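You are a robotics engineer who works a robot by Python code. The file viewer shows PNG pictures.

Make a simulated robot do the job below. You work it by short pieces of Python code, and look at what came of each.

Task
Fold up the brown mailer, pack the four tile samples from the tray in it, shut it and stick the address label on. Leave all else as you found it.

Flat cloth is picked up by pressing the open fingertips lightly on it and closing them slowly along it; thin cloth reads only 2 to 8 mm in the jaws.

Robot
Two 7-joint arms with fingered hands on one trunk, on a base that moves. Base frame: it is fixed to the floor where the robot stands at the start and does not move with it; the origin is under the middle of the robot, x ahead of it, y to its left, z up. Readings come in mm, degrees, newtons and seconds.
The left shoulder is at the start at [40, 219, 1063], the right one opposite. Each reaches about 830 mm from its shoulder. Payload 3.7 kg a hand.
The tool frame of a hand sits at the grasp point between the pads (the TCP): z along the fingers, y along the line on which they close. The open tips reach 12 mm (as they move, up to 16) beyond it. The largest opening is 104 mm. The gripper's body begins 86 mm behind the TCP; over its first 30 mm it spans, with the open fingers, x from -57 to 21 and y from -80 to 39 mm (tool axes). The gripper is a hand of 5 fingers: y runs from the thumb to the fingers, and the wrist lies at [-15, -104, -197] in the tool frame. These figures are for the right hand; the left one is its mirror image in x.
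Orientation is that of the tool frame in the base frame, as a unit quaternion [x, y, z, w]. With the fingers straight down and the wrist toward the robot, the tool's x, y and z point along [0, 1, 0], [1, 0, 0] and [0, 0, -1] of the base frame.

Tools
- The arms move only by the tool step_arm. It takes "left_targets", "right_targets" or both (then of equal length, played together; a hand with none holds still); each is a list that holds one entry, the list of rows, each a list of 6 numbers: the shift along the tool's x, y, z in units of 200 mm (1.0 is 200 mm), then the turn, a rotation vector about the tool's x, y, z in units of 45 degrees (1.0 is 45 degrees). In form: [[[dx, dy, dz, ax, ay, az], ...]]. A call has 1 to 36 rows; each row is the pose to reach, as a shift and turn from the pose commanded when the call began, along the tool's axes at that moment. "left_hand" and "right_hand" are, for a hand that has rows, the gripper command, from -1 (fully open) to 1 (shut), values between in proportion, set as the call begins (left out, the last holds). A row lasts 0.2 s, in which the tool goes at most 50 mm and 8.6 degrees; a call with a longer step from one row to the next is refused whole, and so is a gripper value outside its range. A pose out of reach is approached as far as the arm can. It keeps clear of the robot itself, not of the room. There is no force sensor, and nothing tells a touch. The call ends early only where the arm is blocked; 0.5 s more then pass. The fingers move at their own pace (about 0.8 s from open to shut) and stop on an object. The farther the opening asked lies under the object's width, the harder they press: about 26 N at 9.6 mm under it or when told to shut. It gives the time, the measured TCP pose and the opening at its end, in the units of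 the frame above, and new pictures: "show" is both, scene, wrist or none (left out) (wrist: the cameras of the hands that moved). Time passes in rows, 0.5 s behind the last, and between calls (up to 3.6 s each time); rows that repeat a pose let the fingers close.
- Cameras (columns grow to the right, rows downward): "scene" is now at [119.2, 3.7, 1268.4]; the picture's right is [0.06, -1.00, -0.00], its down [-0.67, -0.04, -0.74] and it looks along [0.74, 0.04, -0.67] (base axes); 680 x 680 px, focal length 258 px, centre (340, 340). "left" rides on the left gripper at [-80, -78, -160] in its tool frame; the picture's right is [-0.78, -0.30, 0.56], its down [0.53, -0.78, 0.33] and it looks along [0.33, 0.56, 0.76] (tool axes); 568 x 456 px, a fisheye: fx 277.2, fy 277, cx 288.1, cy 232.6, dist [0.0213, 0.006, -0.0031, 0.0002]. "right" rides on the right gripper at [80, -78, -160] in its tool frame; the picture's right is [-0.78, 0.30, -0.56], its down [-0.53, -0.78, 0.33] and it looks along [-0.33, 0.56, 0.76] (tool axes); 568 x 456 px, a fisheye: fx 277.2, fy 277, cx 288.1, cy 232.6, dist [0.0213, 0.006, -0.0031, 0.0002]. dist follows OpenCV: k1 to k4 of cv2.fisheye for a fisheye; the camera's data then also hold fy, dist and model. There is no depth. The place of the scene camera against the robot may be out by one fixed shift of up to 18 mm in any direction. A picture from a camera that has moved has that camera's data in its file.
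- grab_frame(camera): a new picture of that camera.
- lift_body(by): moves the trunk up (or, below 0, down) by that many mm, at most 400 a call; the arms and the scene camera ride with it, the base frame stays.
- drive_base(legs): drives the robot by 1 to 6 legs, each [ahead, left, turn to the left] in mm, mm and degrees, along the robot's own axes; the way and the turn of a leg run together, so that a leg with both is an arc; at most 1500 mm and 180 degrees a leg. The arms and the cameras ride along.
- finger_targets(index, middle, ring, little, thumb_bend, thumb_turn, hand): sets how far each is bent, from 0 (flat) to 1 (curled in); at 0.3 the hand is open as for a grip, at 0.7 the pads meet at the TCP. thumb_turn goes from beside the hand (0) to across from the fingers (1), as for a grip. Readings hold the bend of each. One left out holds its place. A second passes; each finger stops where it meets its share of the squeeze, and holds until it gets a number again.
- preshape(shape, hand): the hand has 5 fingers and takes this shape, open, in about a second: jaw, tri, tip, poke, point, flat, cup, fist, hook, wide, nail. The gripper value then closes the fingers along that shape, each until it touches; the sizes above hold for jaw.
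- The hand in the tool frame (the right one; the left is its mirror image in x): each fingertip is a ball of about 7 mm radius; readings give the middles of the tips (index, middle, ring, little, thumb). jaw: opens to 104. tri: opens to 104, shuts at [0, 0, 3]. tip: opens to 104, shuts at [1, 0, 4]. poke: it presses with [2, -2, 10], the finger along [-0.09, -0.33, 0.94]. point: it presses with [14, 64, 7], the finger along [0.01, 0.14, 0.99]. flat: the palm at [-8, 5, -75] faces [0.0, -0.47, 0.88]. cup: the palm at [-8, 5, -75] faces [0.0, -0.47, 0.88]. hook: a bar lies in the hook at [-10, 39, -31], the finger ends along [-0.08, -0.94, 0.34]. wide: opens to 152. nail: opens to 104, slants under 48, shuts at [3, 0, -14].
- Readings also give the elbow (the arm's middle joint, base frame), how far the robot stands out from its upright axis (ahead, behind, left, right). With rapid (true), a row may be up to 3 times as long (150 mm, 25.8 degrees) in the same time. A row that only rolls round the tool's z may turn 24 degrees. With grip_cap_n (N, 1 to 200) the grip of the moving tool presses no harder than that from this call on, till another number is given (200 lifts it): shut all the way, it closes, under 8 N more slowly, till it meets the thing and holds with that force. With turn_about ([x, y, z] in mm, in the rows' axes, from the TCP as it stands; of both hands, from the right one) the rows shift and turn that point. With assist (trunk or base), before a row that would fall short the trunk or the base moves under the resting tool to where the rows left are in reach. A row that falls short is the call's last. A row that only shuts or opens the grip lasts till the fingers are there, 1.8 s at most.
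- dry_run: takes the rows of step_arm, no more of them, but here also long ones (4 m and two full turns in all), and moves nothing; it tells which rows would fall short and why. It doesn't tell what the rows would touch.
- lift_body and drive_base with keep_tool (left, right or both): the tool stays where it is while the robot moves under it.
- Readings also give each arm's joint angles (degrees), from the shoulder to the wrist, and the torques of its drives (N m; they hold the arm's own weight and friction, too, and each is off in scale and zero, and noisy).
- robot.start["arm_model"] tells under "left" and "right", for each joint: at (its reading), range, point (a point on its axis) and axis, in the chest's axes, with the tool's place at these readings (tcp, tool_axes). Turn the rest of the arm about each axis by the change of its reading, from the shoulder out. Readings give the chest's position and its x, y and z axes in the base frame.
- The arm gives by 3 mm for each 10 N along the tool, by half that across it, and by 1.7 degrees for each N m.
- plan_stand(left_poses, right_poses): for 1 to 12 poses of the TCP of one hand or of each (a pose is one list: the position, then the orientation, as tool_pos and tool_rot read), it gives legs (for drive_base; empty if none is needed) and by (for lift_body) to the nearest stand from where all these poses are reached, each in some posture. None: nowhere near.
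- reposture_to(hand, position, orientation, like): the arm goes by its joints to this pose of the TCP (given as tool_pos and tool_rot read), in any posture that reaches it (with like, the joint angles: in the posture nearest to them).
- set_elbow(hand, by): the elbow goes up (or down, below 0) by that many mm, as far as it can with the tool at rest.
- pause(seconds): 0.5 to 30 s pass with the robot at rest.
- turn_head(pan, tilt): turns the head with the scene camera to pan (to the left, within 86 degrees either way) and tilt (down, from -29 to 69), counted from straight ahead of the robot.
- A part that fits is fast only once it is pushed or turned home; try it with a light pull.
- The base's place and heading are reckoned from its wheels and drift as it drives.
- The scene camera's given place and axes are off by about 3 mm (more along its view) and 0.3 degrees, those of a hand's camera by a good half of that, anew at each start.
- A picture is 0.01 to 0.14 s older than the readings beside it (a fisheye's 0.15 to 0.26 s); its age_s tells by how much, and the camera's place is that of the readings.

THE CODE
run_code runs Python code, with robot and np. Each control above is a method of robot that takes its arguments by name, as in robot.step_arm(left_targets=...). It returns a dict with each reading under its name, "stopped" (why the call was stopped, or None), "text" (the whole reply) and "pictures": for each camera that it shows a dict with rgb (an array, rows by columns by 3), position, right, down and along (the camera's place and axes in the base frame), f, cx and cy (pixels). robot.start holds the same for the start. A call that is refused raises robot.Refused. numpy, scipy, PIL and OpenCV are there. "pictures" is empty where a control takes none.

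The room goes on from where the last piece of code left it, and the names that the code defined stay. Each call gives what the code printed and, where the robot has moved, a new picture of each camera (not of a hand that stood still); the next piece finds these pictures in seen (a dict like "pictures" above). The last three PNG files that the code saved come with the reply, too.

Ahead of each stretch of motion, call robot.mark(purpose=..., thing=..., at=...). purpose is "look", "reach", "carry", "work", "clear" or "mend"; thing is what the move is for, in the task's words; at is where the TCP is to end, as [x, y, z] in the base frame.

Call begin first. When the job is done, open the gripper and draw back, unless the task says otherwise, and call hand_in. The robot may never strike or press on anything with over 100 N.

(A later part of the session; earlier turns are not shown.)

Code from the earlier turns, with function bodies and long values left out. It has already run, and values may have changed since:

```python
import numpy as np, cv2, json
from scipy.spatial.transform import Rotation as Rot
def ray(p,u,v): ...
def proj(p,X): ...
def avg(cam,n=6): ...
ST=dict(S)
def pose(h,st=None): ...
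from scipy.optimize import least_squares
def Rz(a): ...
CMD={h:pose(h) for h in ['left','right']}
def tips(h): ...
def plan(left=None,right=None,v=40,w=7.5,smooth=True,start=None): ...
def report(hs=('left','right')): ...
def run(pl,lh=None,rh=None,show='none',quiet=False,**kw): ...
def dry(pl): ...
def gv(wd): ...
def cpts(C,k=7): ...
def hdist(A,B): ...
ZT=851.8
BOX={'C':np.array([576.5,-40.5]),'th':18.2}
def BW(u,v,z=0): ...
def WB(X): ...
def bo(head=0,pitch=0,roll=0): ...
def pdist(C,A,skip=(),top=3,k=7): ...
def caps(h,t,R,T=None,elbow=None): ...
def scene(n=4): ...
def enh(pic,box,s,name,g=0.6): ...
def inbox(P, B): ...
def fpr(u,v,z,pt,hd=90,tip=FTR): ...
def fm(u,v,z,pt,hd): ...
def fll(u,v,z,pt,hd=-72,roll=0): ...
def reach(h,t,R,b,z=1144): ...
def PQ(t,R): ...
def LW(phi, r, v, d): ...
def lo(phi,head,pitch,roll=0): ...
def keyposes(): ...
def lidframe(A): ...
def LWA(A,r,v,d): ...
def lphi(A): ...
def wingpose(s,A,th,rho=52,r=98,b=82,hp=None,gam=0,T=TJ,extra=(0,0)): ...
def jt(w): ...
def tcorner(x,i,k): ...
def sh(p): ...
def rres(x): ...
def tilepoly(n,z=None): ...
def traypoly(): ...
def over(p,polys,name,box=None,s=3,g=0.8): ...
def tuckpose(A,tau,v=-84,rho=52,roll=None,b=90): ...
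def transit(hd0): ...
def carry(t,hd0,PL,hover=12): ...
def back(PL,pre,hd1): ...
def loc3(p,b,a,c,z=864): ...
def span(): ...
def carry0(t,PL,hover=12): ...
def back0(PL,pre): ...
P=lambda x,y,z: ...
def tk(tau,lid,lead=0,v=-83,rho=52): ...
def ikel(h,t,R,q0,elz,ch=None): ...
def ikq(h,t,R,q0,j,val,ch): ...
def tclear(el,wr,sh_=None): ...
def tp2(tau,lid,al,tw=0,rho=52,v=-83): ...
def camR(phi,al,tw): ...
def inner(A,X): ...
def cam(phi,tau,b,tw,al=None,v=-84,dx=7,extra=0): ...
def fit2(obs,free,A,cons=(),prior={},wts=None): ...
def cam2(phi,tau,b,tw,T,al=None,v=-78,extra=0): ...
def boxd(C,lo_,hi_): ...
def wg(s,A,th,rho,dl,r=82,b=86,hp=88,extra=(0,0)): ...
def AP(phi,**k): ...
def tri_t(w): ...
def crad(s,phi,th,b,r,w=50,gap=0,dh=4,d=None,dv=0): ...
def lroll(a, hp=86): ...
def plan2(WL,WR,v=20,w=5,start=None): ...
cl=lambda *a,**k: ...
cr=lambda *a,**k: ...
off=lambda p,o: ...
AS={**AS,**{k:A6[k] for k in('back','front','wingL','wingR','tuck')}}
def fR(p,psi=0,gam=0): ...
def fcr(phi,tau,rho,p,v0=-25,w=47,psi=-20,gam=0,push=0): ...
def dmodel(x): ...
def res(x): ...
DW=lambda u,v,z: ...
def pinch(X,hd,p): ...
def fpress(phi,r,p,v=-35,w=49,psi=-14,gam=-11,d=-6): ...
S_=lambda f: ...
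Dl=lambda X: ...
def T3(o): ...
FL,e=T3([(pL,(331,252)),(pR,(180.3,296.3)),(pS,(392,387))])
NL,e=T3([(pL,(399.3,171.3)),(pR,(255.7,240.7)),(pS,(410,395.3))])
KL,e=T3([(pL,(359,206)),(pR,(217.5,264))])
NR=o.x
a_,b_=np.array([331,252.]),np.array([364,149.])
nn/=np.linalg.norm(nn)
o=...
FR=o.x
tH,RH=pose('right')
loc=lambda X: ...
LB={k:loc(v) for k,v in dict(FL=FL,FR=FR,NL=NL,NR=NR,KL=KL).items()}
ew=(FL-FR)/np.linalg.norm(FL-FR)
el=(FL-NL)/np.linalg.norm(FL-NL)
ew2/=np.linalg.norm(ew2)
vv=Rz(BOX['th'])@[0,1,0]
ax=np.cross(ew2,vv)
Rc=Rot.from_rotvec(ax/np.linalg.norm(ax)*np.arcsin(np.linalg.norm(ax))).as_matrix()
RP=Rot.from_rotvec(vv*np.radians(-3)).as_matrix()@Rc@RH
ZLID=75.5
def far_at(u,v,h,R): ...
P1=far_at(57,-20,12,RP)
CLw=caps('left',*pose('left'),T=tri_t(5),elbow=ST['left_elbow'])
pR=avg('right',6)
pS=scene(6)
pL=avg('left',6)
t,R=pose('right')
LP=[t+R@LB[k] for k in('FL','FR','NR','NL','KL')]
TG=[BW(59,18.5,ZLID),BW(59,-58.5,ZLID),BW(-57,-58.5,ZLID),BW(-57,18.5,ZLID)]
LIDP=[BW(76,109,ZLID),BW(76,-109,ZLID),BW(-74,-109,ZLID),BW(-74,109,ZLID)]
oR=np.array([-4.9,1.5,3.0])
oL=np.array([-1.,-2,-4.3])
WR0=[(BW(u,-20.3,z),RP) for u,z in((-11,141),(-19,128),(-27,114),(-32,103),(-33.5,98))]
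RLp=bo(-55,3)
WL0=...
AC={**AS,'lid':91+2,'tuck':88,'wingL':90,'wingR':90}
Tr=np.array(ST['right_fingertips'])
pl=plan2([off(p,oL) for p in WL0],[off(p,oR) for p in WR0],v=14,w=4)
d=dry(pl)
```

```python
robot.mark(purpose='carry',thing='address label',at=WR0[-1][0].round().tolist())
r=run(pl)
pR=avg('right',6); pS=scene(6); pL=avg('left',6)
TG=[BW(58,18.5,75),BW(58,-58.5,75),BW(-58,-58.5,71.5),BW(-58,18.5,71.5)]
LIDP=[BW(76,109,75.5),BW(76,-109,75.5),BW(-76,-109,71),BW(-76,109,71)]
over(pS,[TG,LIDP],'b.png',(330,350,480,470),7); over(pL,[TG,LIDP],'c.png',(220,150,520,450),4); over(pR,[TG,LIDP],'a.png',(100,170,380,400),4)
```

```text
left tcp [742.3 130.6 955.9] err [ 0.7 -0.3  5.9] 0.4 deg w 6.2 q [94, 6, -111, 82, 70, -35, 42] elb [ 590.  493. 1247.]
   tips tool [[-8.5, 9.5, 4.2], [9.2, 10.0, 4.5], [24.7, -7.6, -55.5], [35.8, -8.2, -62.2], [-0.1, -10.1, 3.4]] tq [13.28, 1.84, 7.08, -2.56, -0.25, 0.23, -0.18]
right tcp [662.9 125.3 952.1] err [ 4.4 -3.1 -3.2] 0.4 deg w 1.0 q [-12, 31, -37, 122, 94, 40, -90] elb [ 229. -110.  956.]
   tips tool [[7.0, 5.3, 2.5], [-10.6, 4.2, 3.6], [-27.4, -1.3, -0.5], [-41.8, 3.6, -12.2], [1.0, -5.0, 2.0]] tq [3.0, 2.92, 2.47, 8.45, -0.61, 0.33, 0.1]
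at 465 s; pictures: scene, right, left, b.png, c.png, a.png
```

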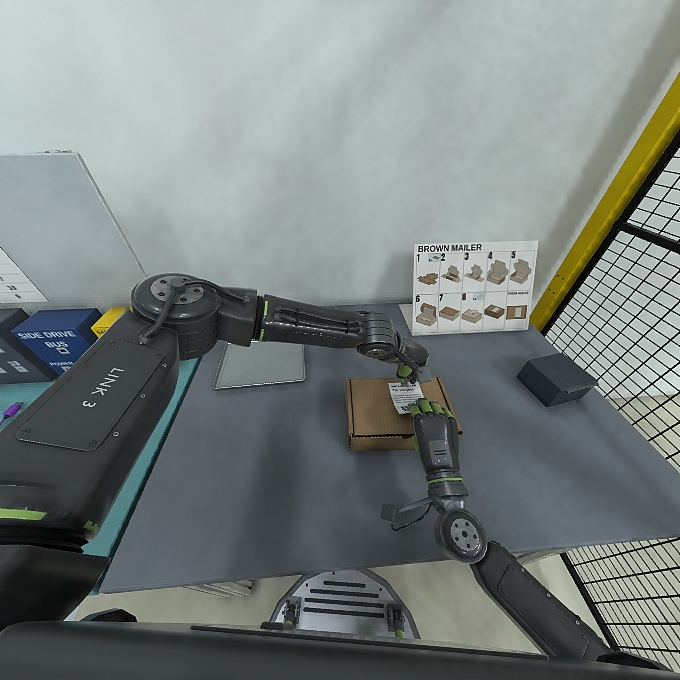

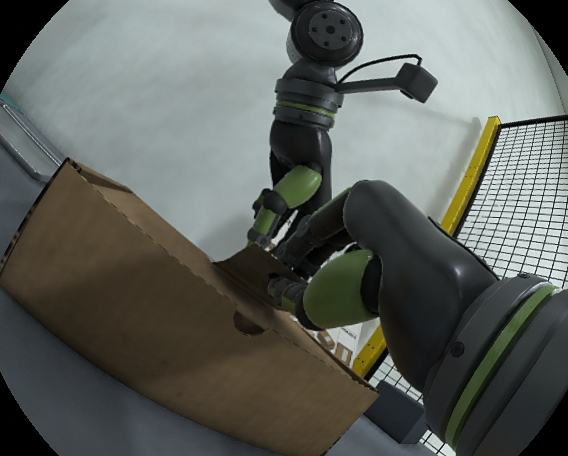

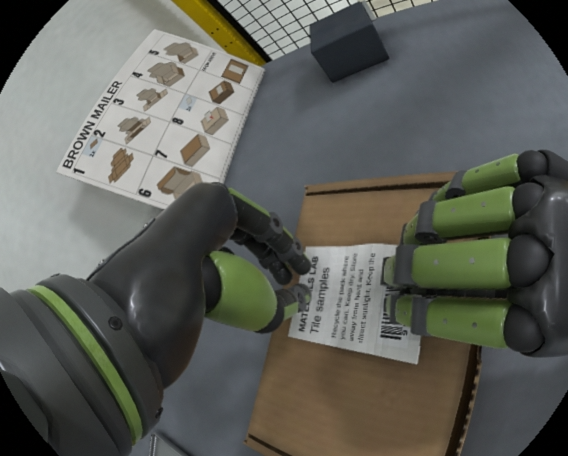

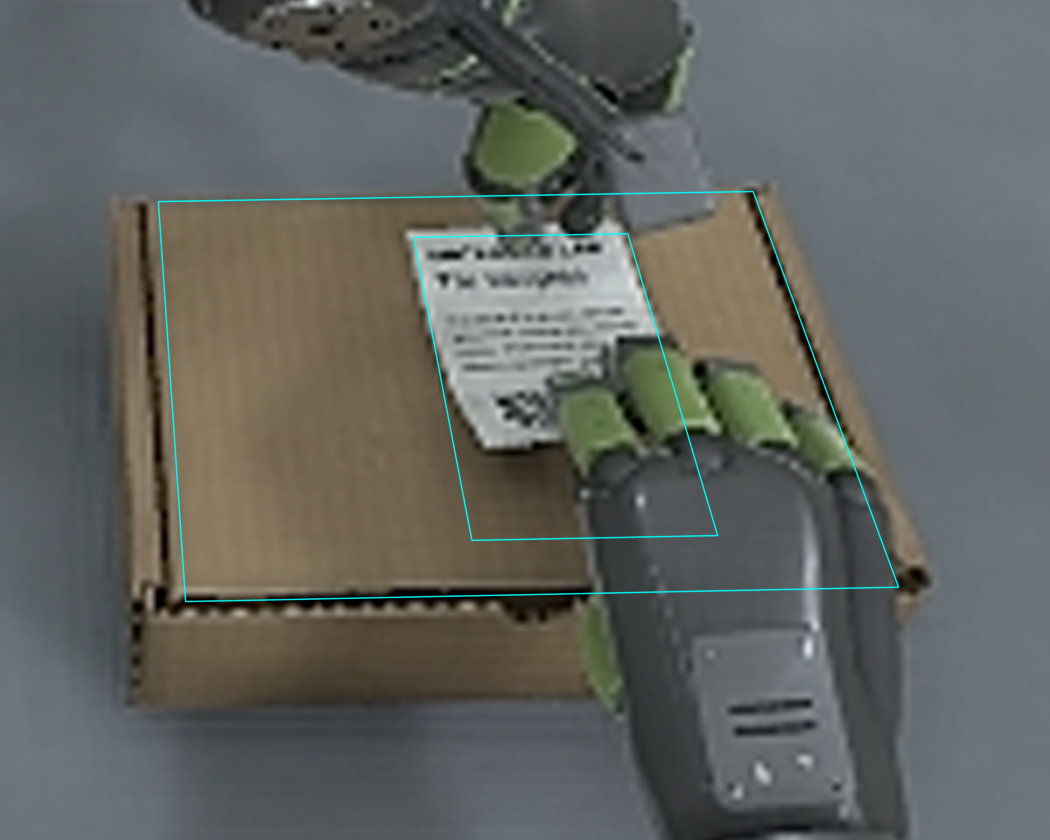

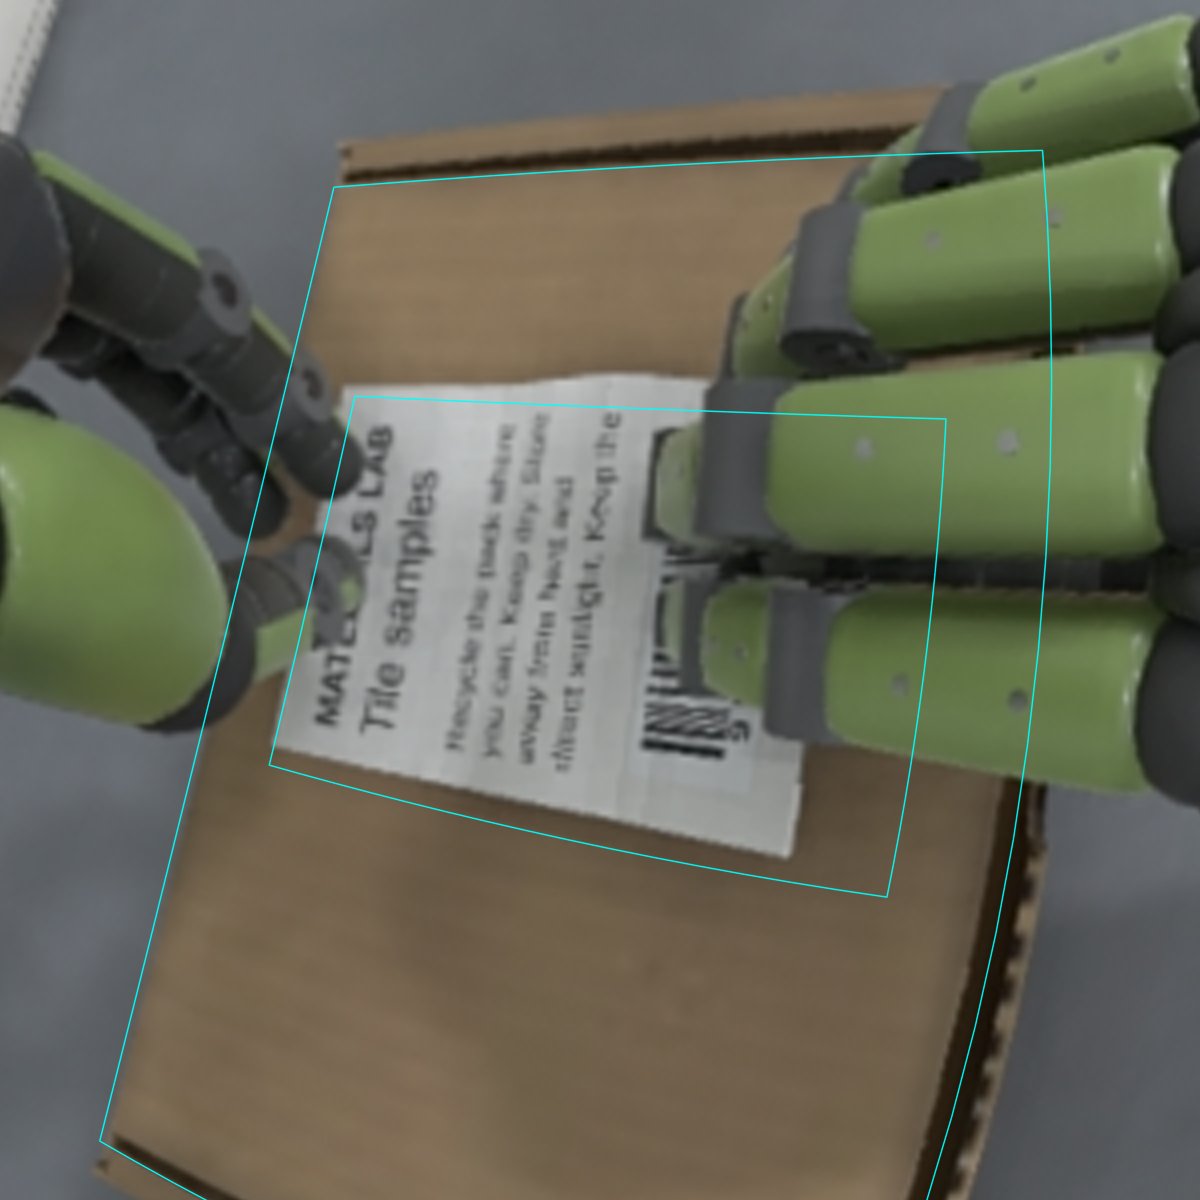

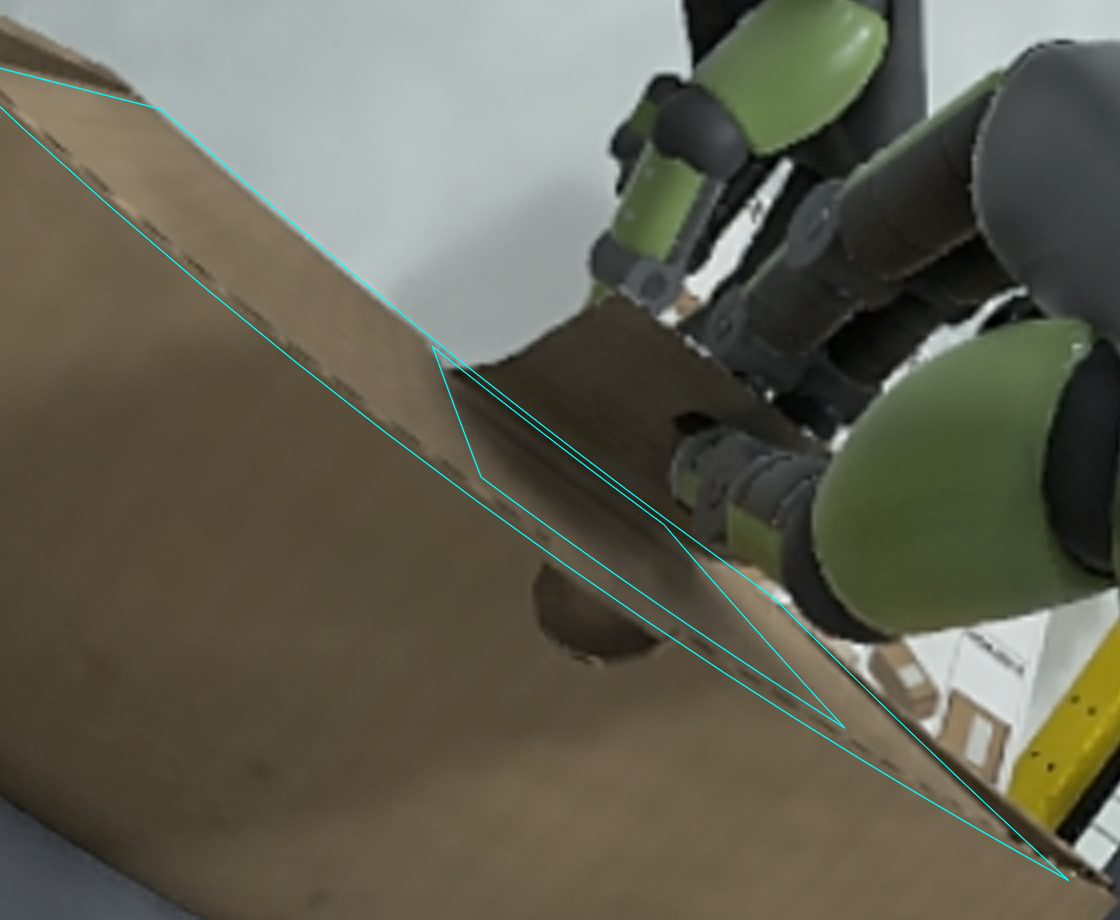

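```python
oL=np.array([-0.7,0.3,-5.9])
PLz=lambda u,v,z,R=RLp:off((BW(u,v,z),R),oL)
robot.mark(purpose='work',thing='address label, press far end',at=BW(44,-20,85).round().tolist())
r=run({'left':[PLz(45,-20,92),PLz(44,-20,85),PLz(44,-20,81)]})
print([WB(x).round(1) for x in tips('left')[[0,1,4]]])
t0,R0=CMD['right']; U=Rz(BOX['th'])@[1,0,0]
rows=[(t0+[0,0,3],R0),(t0+[0,0,5],R0),(t0-U*10+[0,0,6],R0),(t0-U*28+[0,0,7],R0),(t0-U*48+[0,-4,9],R0),(t0-U*58+[0,-16,14],R0)]
d=dry({'right':rows}); assert 'every row' in d['text']
robot.mark(purpose='clear',thing='address label',at=rows[-1][0].round().tolist())
r=run({'right':rows},rh=gv(18)); report(['left'])
pR=avg('right',6); pS=scene(6); pL=avg('left',6)
over(pS,[TG,LIDP],'b.png',(330,350,480,470),7); over(pL,[TG,LIDP],'c.png',(220,150,520,450),4); enh(pR,(100,170,380,400),4,'a.png',g=0.7)
```

```text
left tcp [741.1 133.4 938.8] err [1.2 0.4 9.4] 0.5 deg w 6.7 q [92, 6, -112, 82, 67, -34, 43] elb [ 591.  498. 1235.]
   tips tool [[-8.5, 9.5, 4.2], [9.2, 10.0, 4.5], [24.7, -7.6, -55.5], [35.8, -8.2, -62.2], [-0.7, -9.9, 2.4]] tq [10.21, 0.5, 4.2, -2.49, -0.09, -0.36, -0.2]
[array([ 43.1, -32.2,  80.9]), array([ 57.9, -22.5,  80.5]), array([ 38.3, -11.8,  81.5])]
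6 rows; every row is in reach
right fingertips at the last pose, as now bent (base frame): [[608.0, 114.0, 969.0], [609.0, 97.0, 970.0], [605.0, 79.0, 970.0], [598.0, 65.0, 980.0], [604.0, 107.0, 961.0]]
right tcp [604.7 106.3 965.8] err [ 4.1 -1.9 -3.5] 0.3 deg w 18.9 q [-22, 38, -36, 131, 89, 44, -86] elb [ 184. -140.  988.]
   tips tool [[5.3, 15.2, 4.4], [-11.4, 16.1, 3.6], [-27.9, 17.0, -0.2], [-41.8, 17.7, -11.2], [-0.2, -18.4, 2.8]] tq [1.22, 3.56, 2.35, 9.0, -0.43, 0.46, -0.02]
left tcp [737.8 131.1 940.6] err [-2.1 -1.9 11.2] 0.7 deg w 6.4 q [92, 6, -111, 82, 67, -34, 43] elb [ 591.  495. 1234.]
   tips tool [[-8.5, 9.5, 4.2], [9.2, 10.0, 4.5], [24.7, -7.6, -55.5], [35.8, -8.2, -62.2], [-0.7, -9.9, 2.4]] tq [10.48, 3.03, 2.99, -3.9, -0.7, -1.11, -0.39]
at 468 s; pictures: scene, right, left, b.png, c.png, a.png
```

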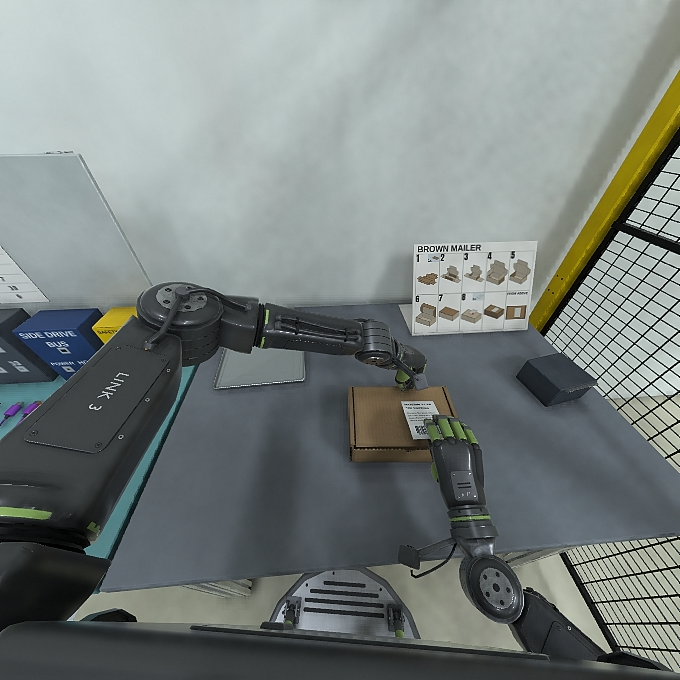

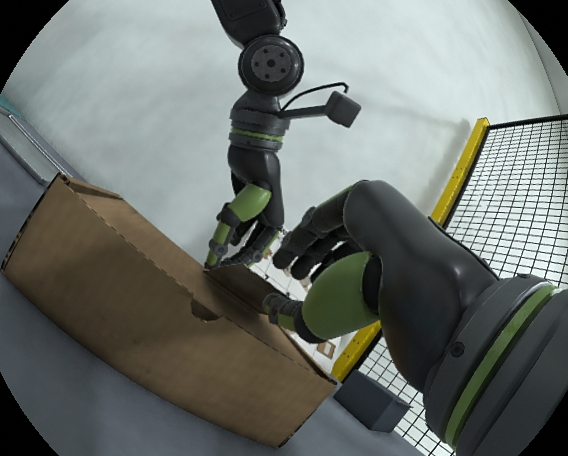

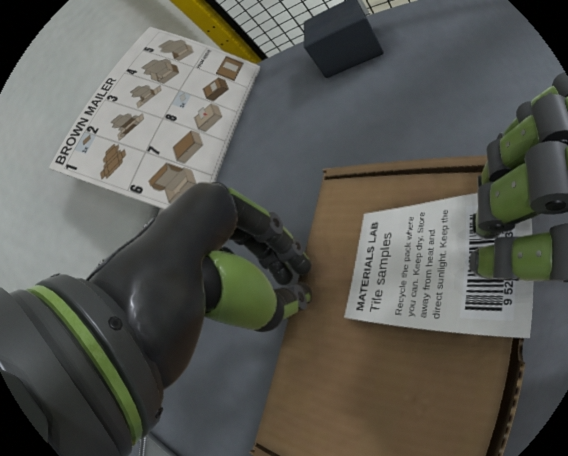

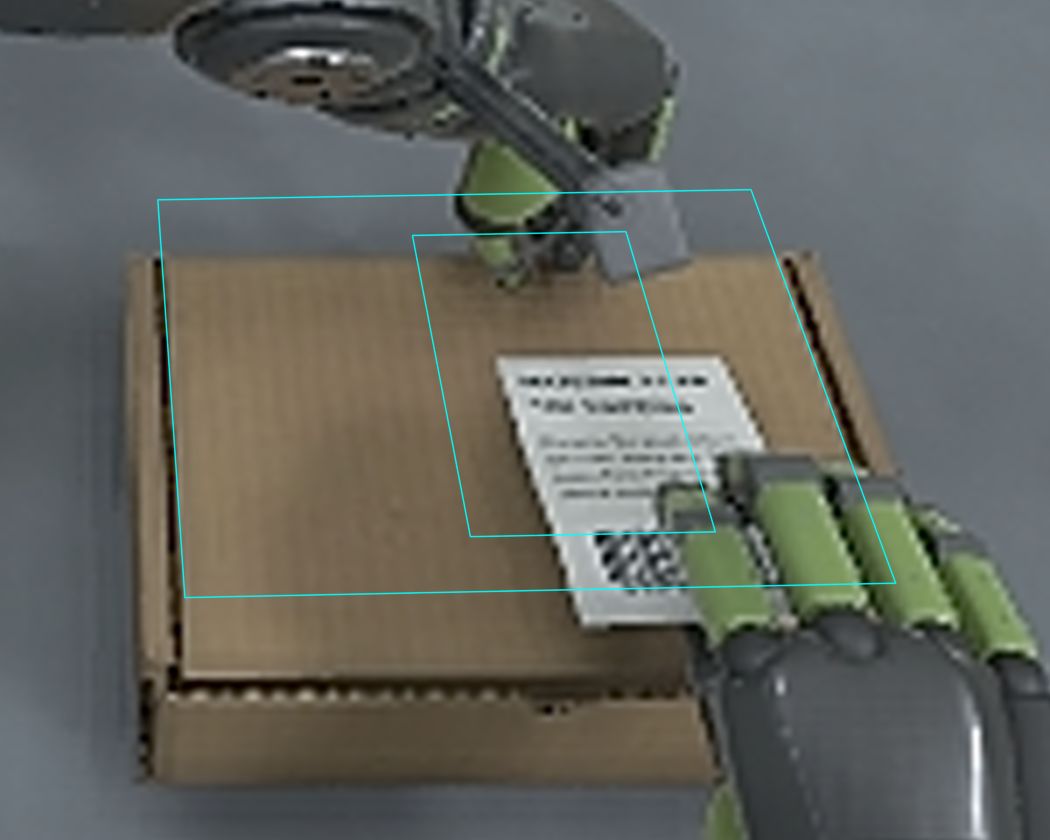

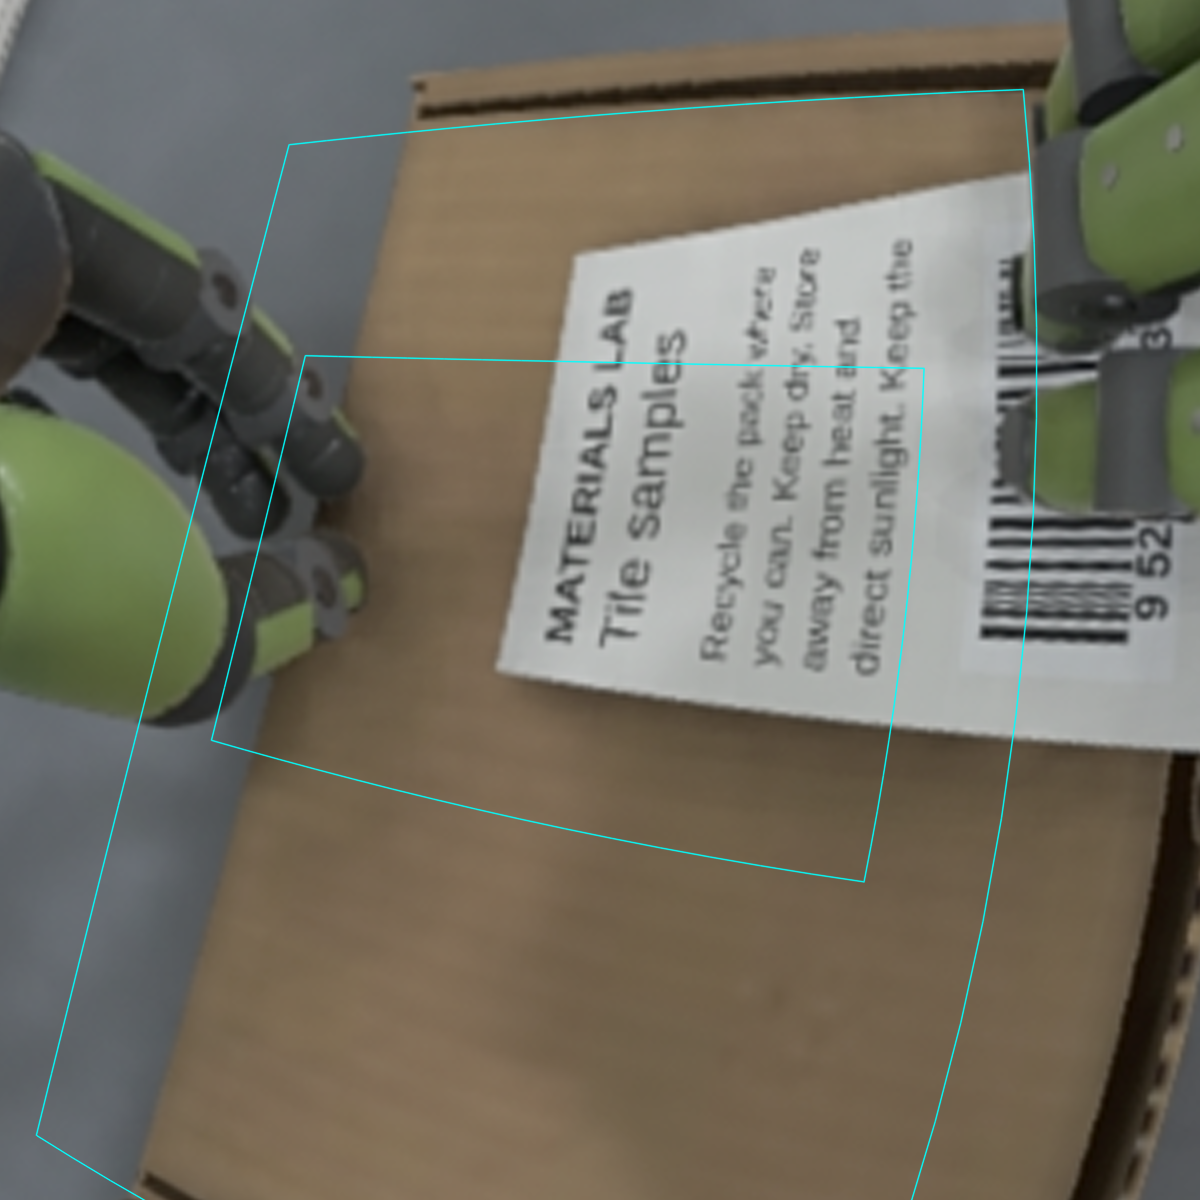

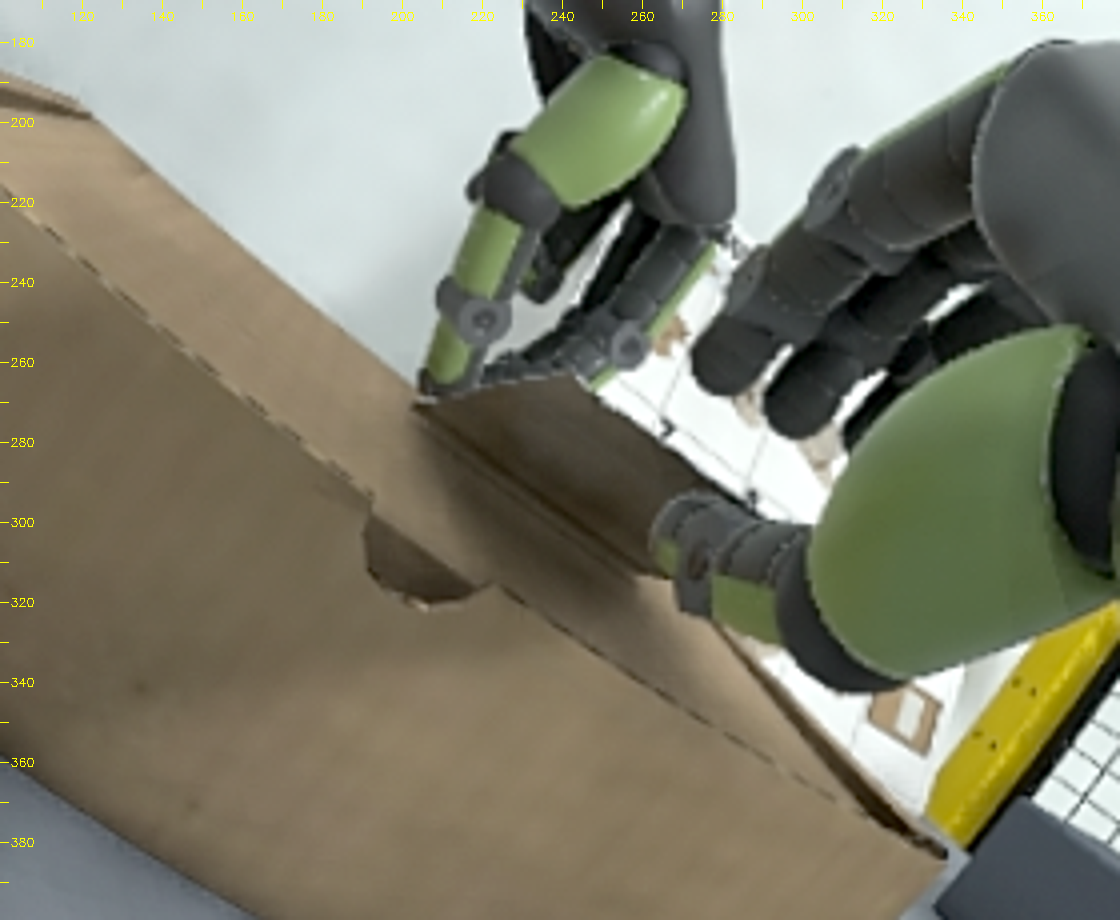

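```python
pR=avg('right',12); pL=avg('left',10)
enh(pR,(195,240,325,340),9,'a.png',g=0.5); enh(pL,(430,170,568,350),7,'c.png',g=0.9)
print([WB(x).round(1) for x in tips('right')], proj(pL,tips('right')[4]),proj(pR,tips('right')[4]))
```

```text
[array([-82.6, -29.9, 122.3]), array([-82.9, -46.3, 125.5]), array([-85.9, -62.4, 130.1]), array([-95.3, -75.5, 137.4]), array([-99.4, -39. ,  94. ])] [522.87075788 262.3840602 ] [270.26697227 308.08108957]
at 468 s; pictures: a.png, c.png
```

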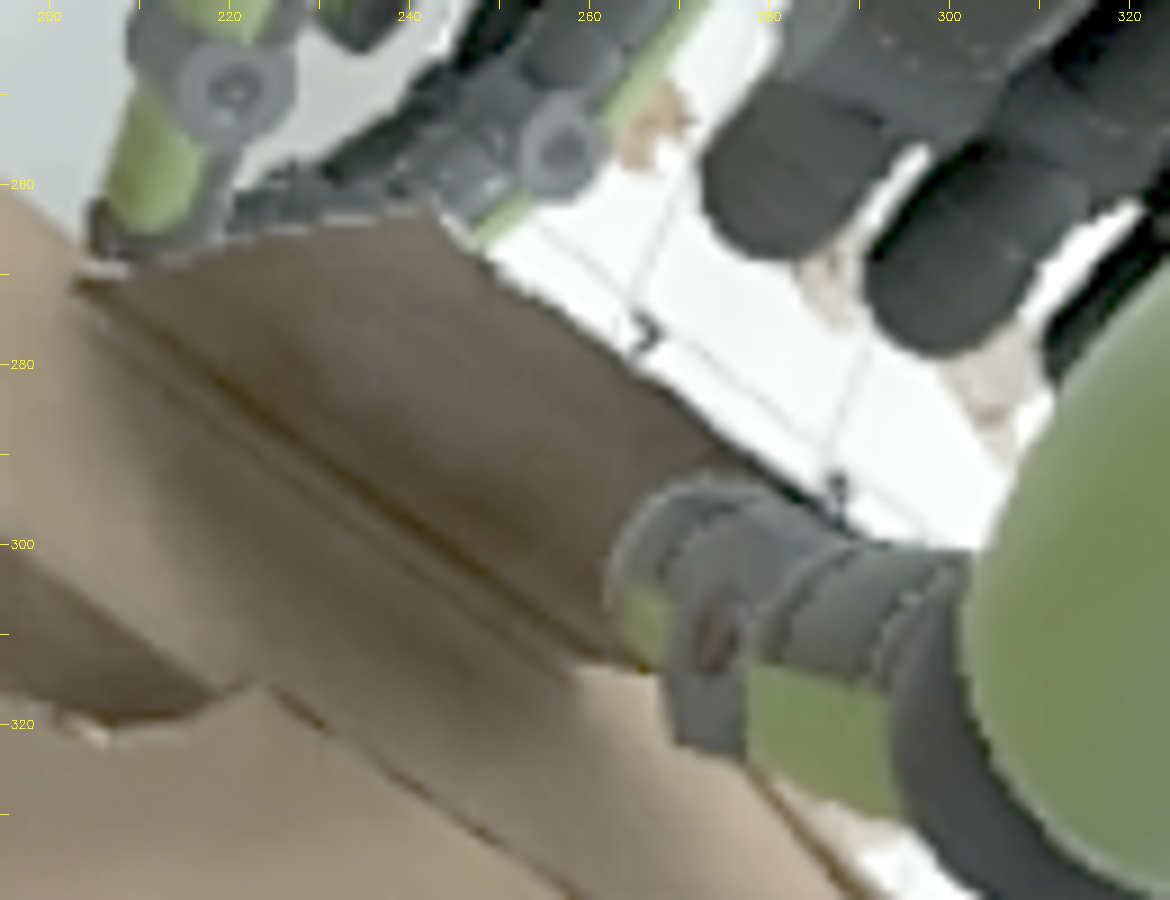

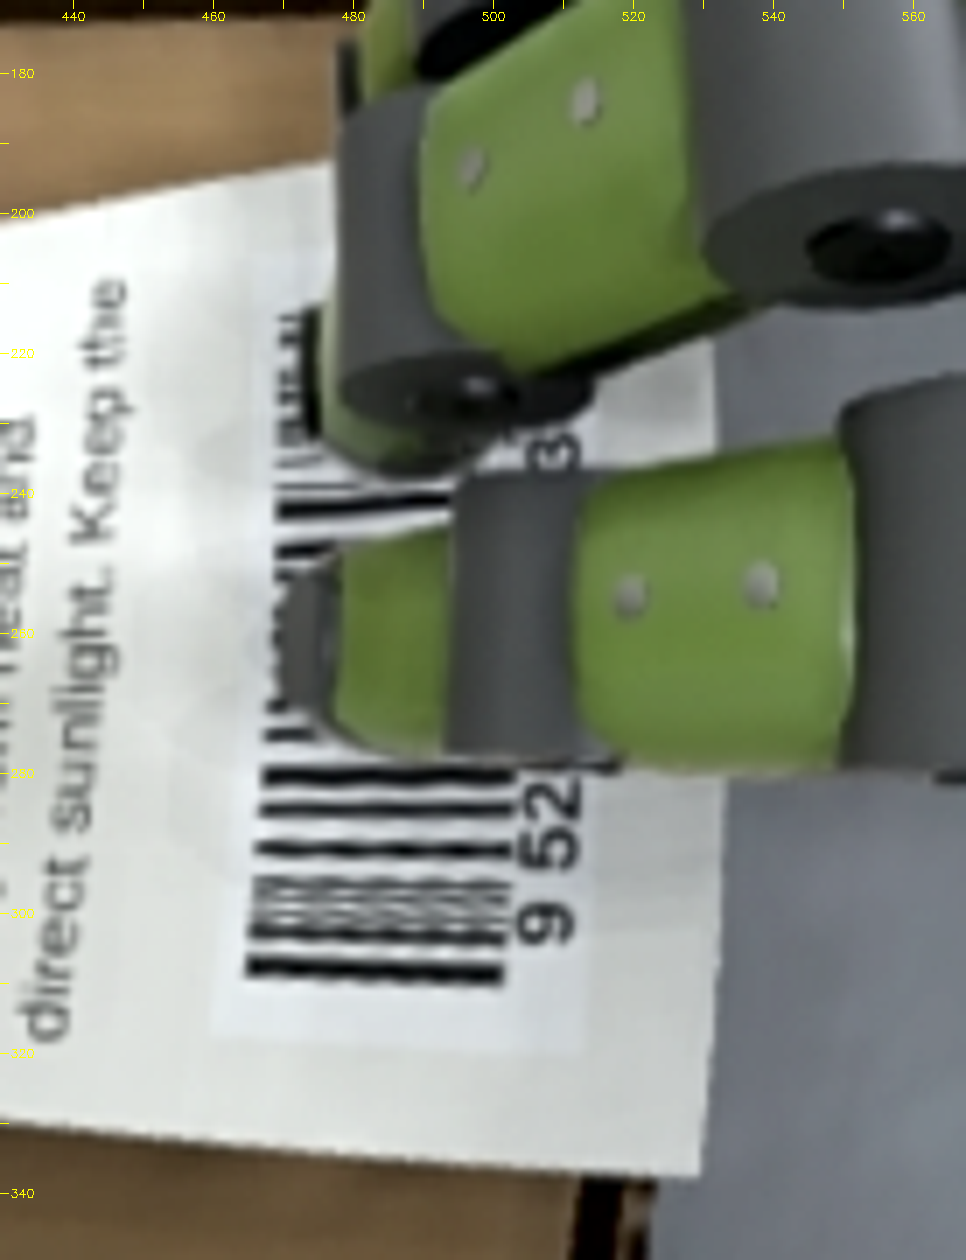

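```python
pS=scene(8)
obs=[(pS,(347.7,386.7),(76,119,75)),(pS,(446.5,386),(76,-119,75)),(pS,(349.5,461.3),(-76,118,-2.5)),(pL,(323,169),(76,-119,75)),(pL,(253.5,449),(76,119,75)),(pR,(335.5,383),(-78,-118,73)),(pR,(280,449),(-76,-118,-2.5)),(pR,(59,175),(-78,118,73))]
def res(x):
    BOX['C']=x[:2]; BOX['th']=x[2]; return np.concatenate([proj(p,BW(*X))-px for p,px,X in obs])
o=least_squares(res,[673,148,3.]); res(o.x); print(o.x.round(1),o.fun.round(1))
FL,e=T3([(pL,(344.5,317)),(pR,(203,271)),(pS,(400.6,400.6))]); print('FL',WB(FL).round(1),e)
NL,e=T3([(pL,(529.3,337.3)),(pR,(242,262.5)),(pS,(412.8,439.2))]); print('NL',WB(NL).round(1),e)
FR,e=T3([(pL,(363.5,213)),(pS,(432.3,400.6))]); print('FR',WB(FR).round(1),e, proj(pR,FR))
print(np.linalg.norm(FL-NL),np.linalg.norm(FL-FR),'thumb',WB(tips('right')[4]).round(1),[WB(x).round(1) for x in tips('left')[[0,1,4]]])
LIDP=[BW(76,109,75.5),BW(76,-109,75.5),BW(-76,-109,71),BW(-76,109,71)]
over(pS,[LIDP],'b.png',(330,350,480,470),7); over(pR,[LIDP,[FL,FR,FR+NL-FL,NL]],'a.png',(0,150,380,456),3)
```

```text
[665.7 144.8   2.6] [ 2.7 -0.2  0.   0.9  2.1  1.   3.8 -1.5 -2.   5.  -2.3  1.4 -5.9 -0.1
  3.4  4.6]
FL [33.9 -0.8 75.2] [-0.1  0.1 -0.3 -0.2  1.1  0.4]
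NL [-72.   -1.5 106.3] [ 0.6 -0.4 -1.1 -0.1  0.9 -2.1]
FR [ 33.3 -72.7  79.1] [ 0.   0.1  0.4 -0.3] [258.91086832 308.50562084]
110.36378283790515 72.01817956800897 thumb [-68.5 -38.3  94. ] [array([ 70.3, -29.8,  82.7]), array([ 84.8, -19.7,  82.3]), array([65. , -9.5, 83.4])]
at 468 s; pictures: b.png, a.png
```

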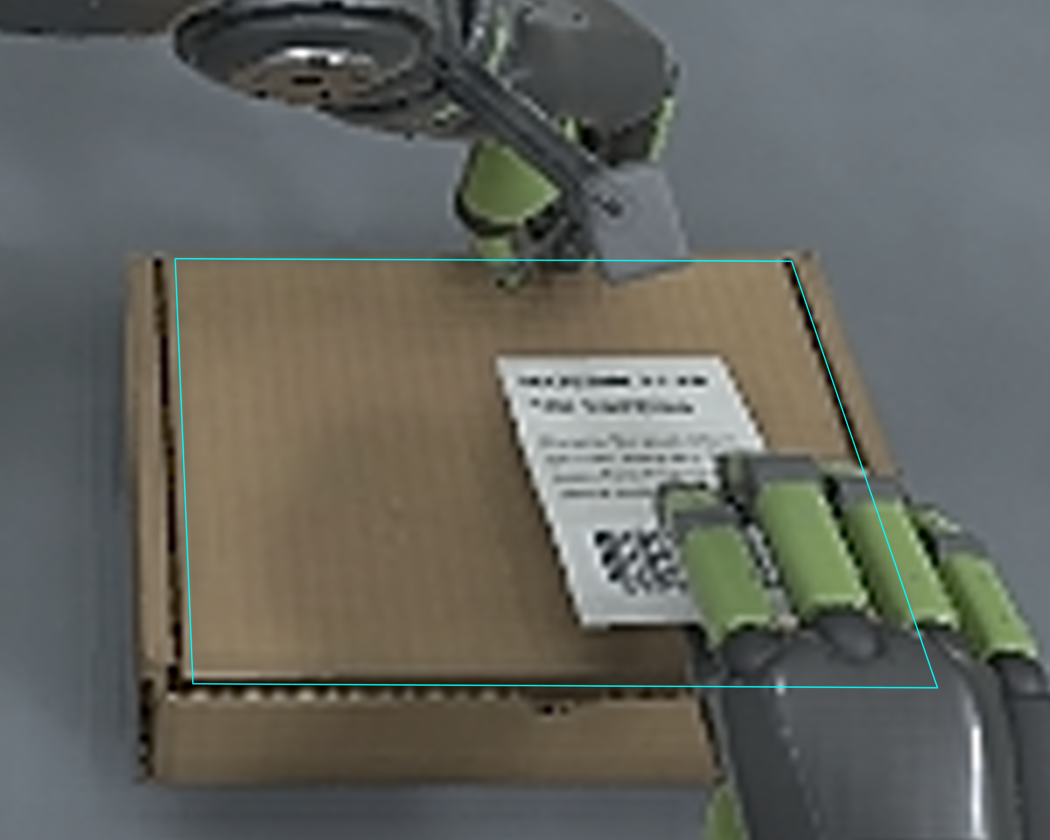

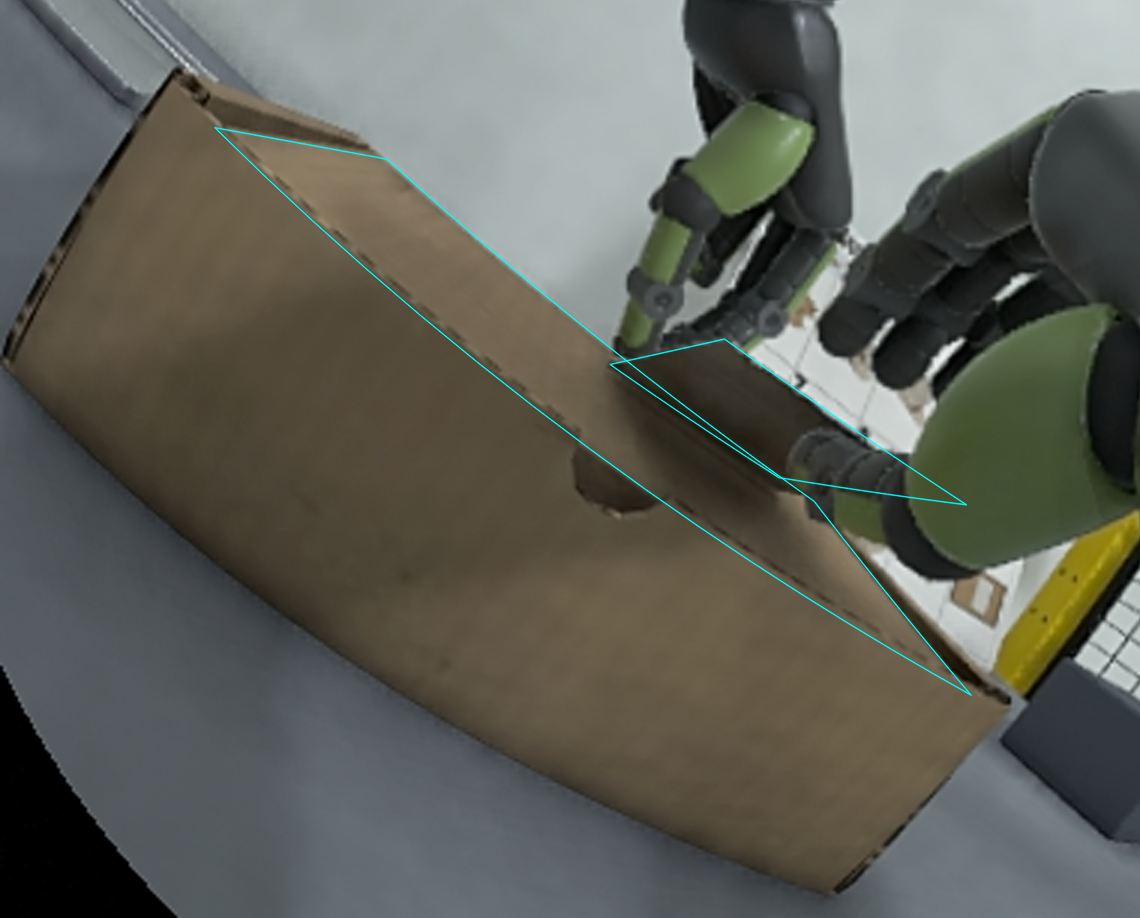

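```python
t,R=pose('right')
def on_tool_x(p,px,x):
    o_,d_=ray(p,*px); a=R.T@(o_-t); b=R.T@d_; s=(x-a[0])/b[0]; X=a+s*b; return X
for nm,px,x in (('hub centre',(274,311),9),('hub low',(273,323),8),('hub low (mid)',(273,323),0),('prox low',(293,330),6),('mcp low',(316,342),3),('thenar low',(330,339),4)):
    X=on_tool_x(pR,px,x); W_=t+R@X; print(nm,X.round(1),'rel TCP',(WB(W_)-WB(t)).round(1))
print(WB(t).round(1))
for px in((190,293),(222,315),(250,331),(140,247)): 
    o_,d_=ray(pR,*px); a=WB(o_); b=Rz(-BOX['th'])@d_; s=(-81-a[0])/b[0]; print('front wall top',(a+s*b).round(1))
```

```text
hub centre [  9.  -27.9 -22.2] rel TCP [-32.7   6.2 -15.7]
hub low [  8.  -35.3 -24.2] rel TCP [-37.8   4.3 -21.3]
hub low (mid) [  0.  -30.6  -8.7] rel TCP [-21.6  -3.5 -23.1]
prox low [  6.  -39.9 -43.7] rel TCP [-57.2   2.4 -16.2]
mcp low [  3.  -45.9 -61.1] rel TCP [-75.3  -0.8 -13.2]
thenar low [  4.  -45.2 -71.4] rel TCP [-84.2   0.6  -8.1]
[-62.7 -35.7 111.5]
front wall top [-81.   13.2  72.8]
front wall top [-81.  -10.6  73.5]
front wall top [-81.  -31.7  75.2]
front wall top [-81.   52.8  75.6]
at 468 s; pictures: none, as the robot has not moved
```

```python
U=Rz(BOX['th'])@[1,0,0]; V=Rz(BOX['th'])@[0,1,0]
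t0,R0=CMD['right']; tl,Rl=CMD['left']
WR=[(t0+[0,0,12]+U*2+V*1,R0),(t0+[0,0,20]+U*11+V*9,R0),(t0+[0,0,18]+U*21+V*18,R0)]
RLp=Rl
WL=[(tl+[0,0,24],Rl),(tl+[0,0,40]-U*8,Rl),(tl+[0,0,44]-U*22,Rl)]
pl=plan2(WL,WR,v=11,w=4); d=dry(pl); assert 'every row' in d['text']
robot.mark(purpose='mend',thing='address label',at=WR[-1][0].round().tolist())
r=run(pl)
pR=avg('right',8); pS=scene(6); pL=avg('left',6)
TG=[BW(55.5,17,75),BW(55.5,-57,75),BW(-55.5,-57,71.5),BW(-55.5,17,71.5)]
over(pS,[TG,LIDP],'b.png',(330,350,480,470),7); over(pL,[TG,LIDP],'c.png',(220,130,568,450),3); enh(pR,(150,200,350,380),6,'a.png',g=0.6)
```

```text
7 rows; every row is in reach
left fingertips at the last pose, as now bent (base frame): [[717.0, 120.0, 975.0], [732.0, 130.0, 975.0], [732.0, 157.0, 1034.0], [740.0, 164.0, 1040.0], [712.0, 140.0, 976.0]]
right fingertips at the last pose, as now bent (base frame): [[635.0, 134.0, 996.0], [636.0, 117.0, 998.0], [634.0, 100.0, 1003.0], [625.0, 86.0, 1011.0], [619.0, 123.0, 967.0]]
left tcp [720.2 134.3 979.6] err [2.2 2.3 6.2] 0.3 deg w 4.0 q [97, 8, -110, 90, 68, -38, 47] elb [ 587.  506. 1263.]
   tips tool [[-8.5, 9.5, 4.2], [9.2, 10.0, 4.5], [24.7, -7.6, -55.5], [35.8, -8.2, -62.2], [-0.1, -10.0, 2.6]] tq [13.11, 1.27, 7.15, -2.67, -0.28, 0.12, -0.1]
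right tcp [624.4 124.8 984.3] err [ 3.6 -2.3 -3. ] 0.3 deg w 16.9 q [-18, 34, -36, 133, 98, 42, -97] elb [ 201. -120.  968.]
   tips tool [[5.3, 15.2, 4.4], [-11.4, 16.1, 3.6], [-27.9, 17.0, -0.2], [-41.8, 17.7, -11.2], [-0.2, -18.4, 2.8]] tq [1.51, 4.01, 2.16, 9.26, -0.52, 0.25, 0.09]
at 471 s; pictures: scene, right, left, b.png, c.png, a.png
```

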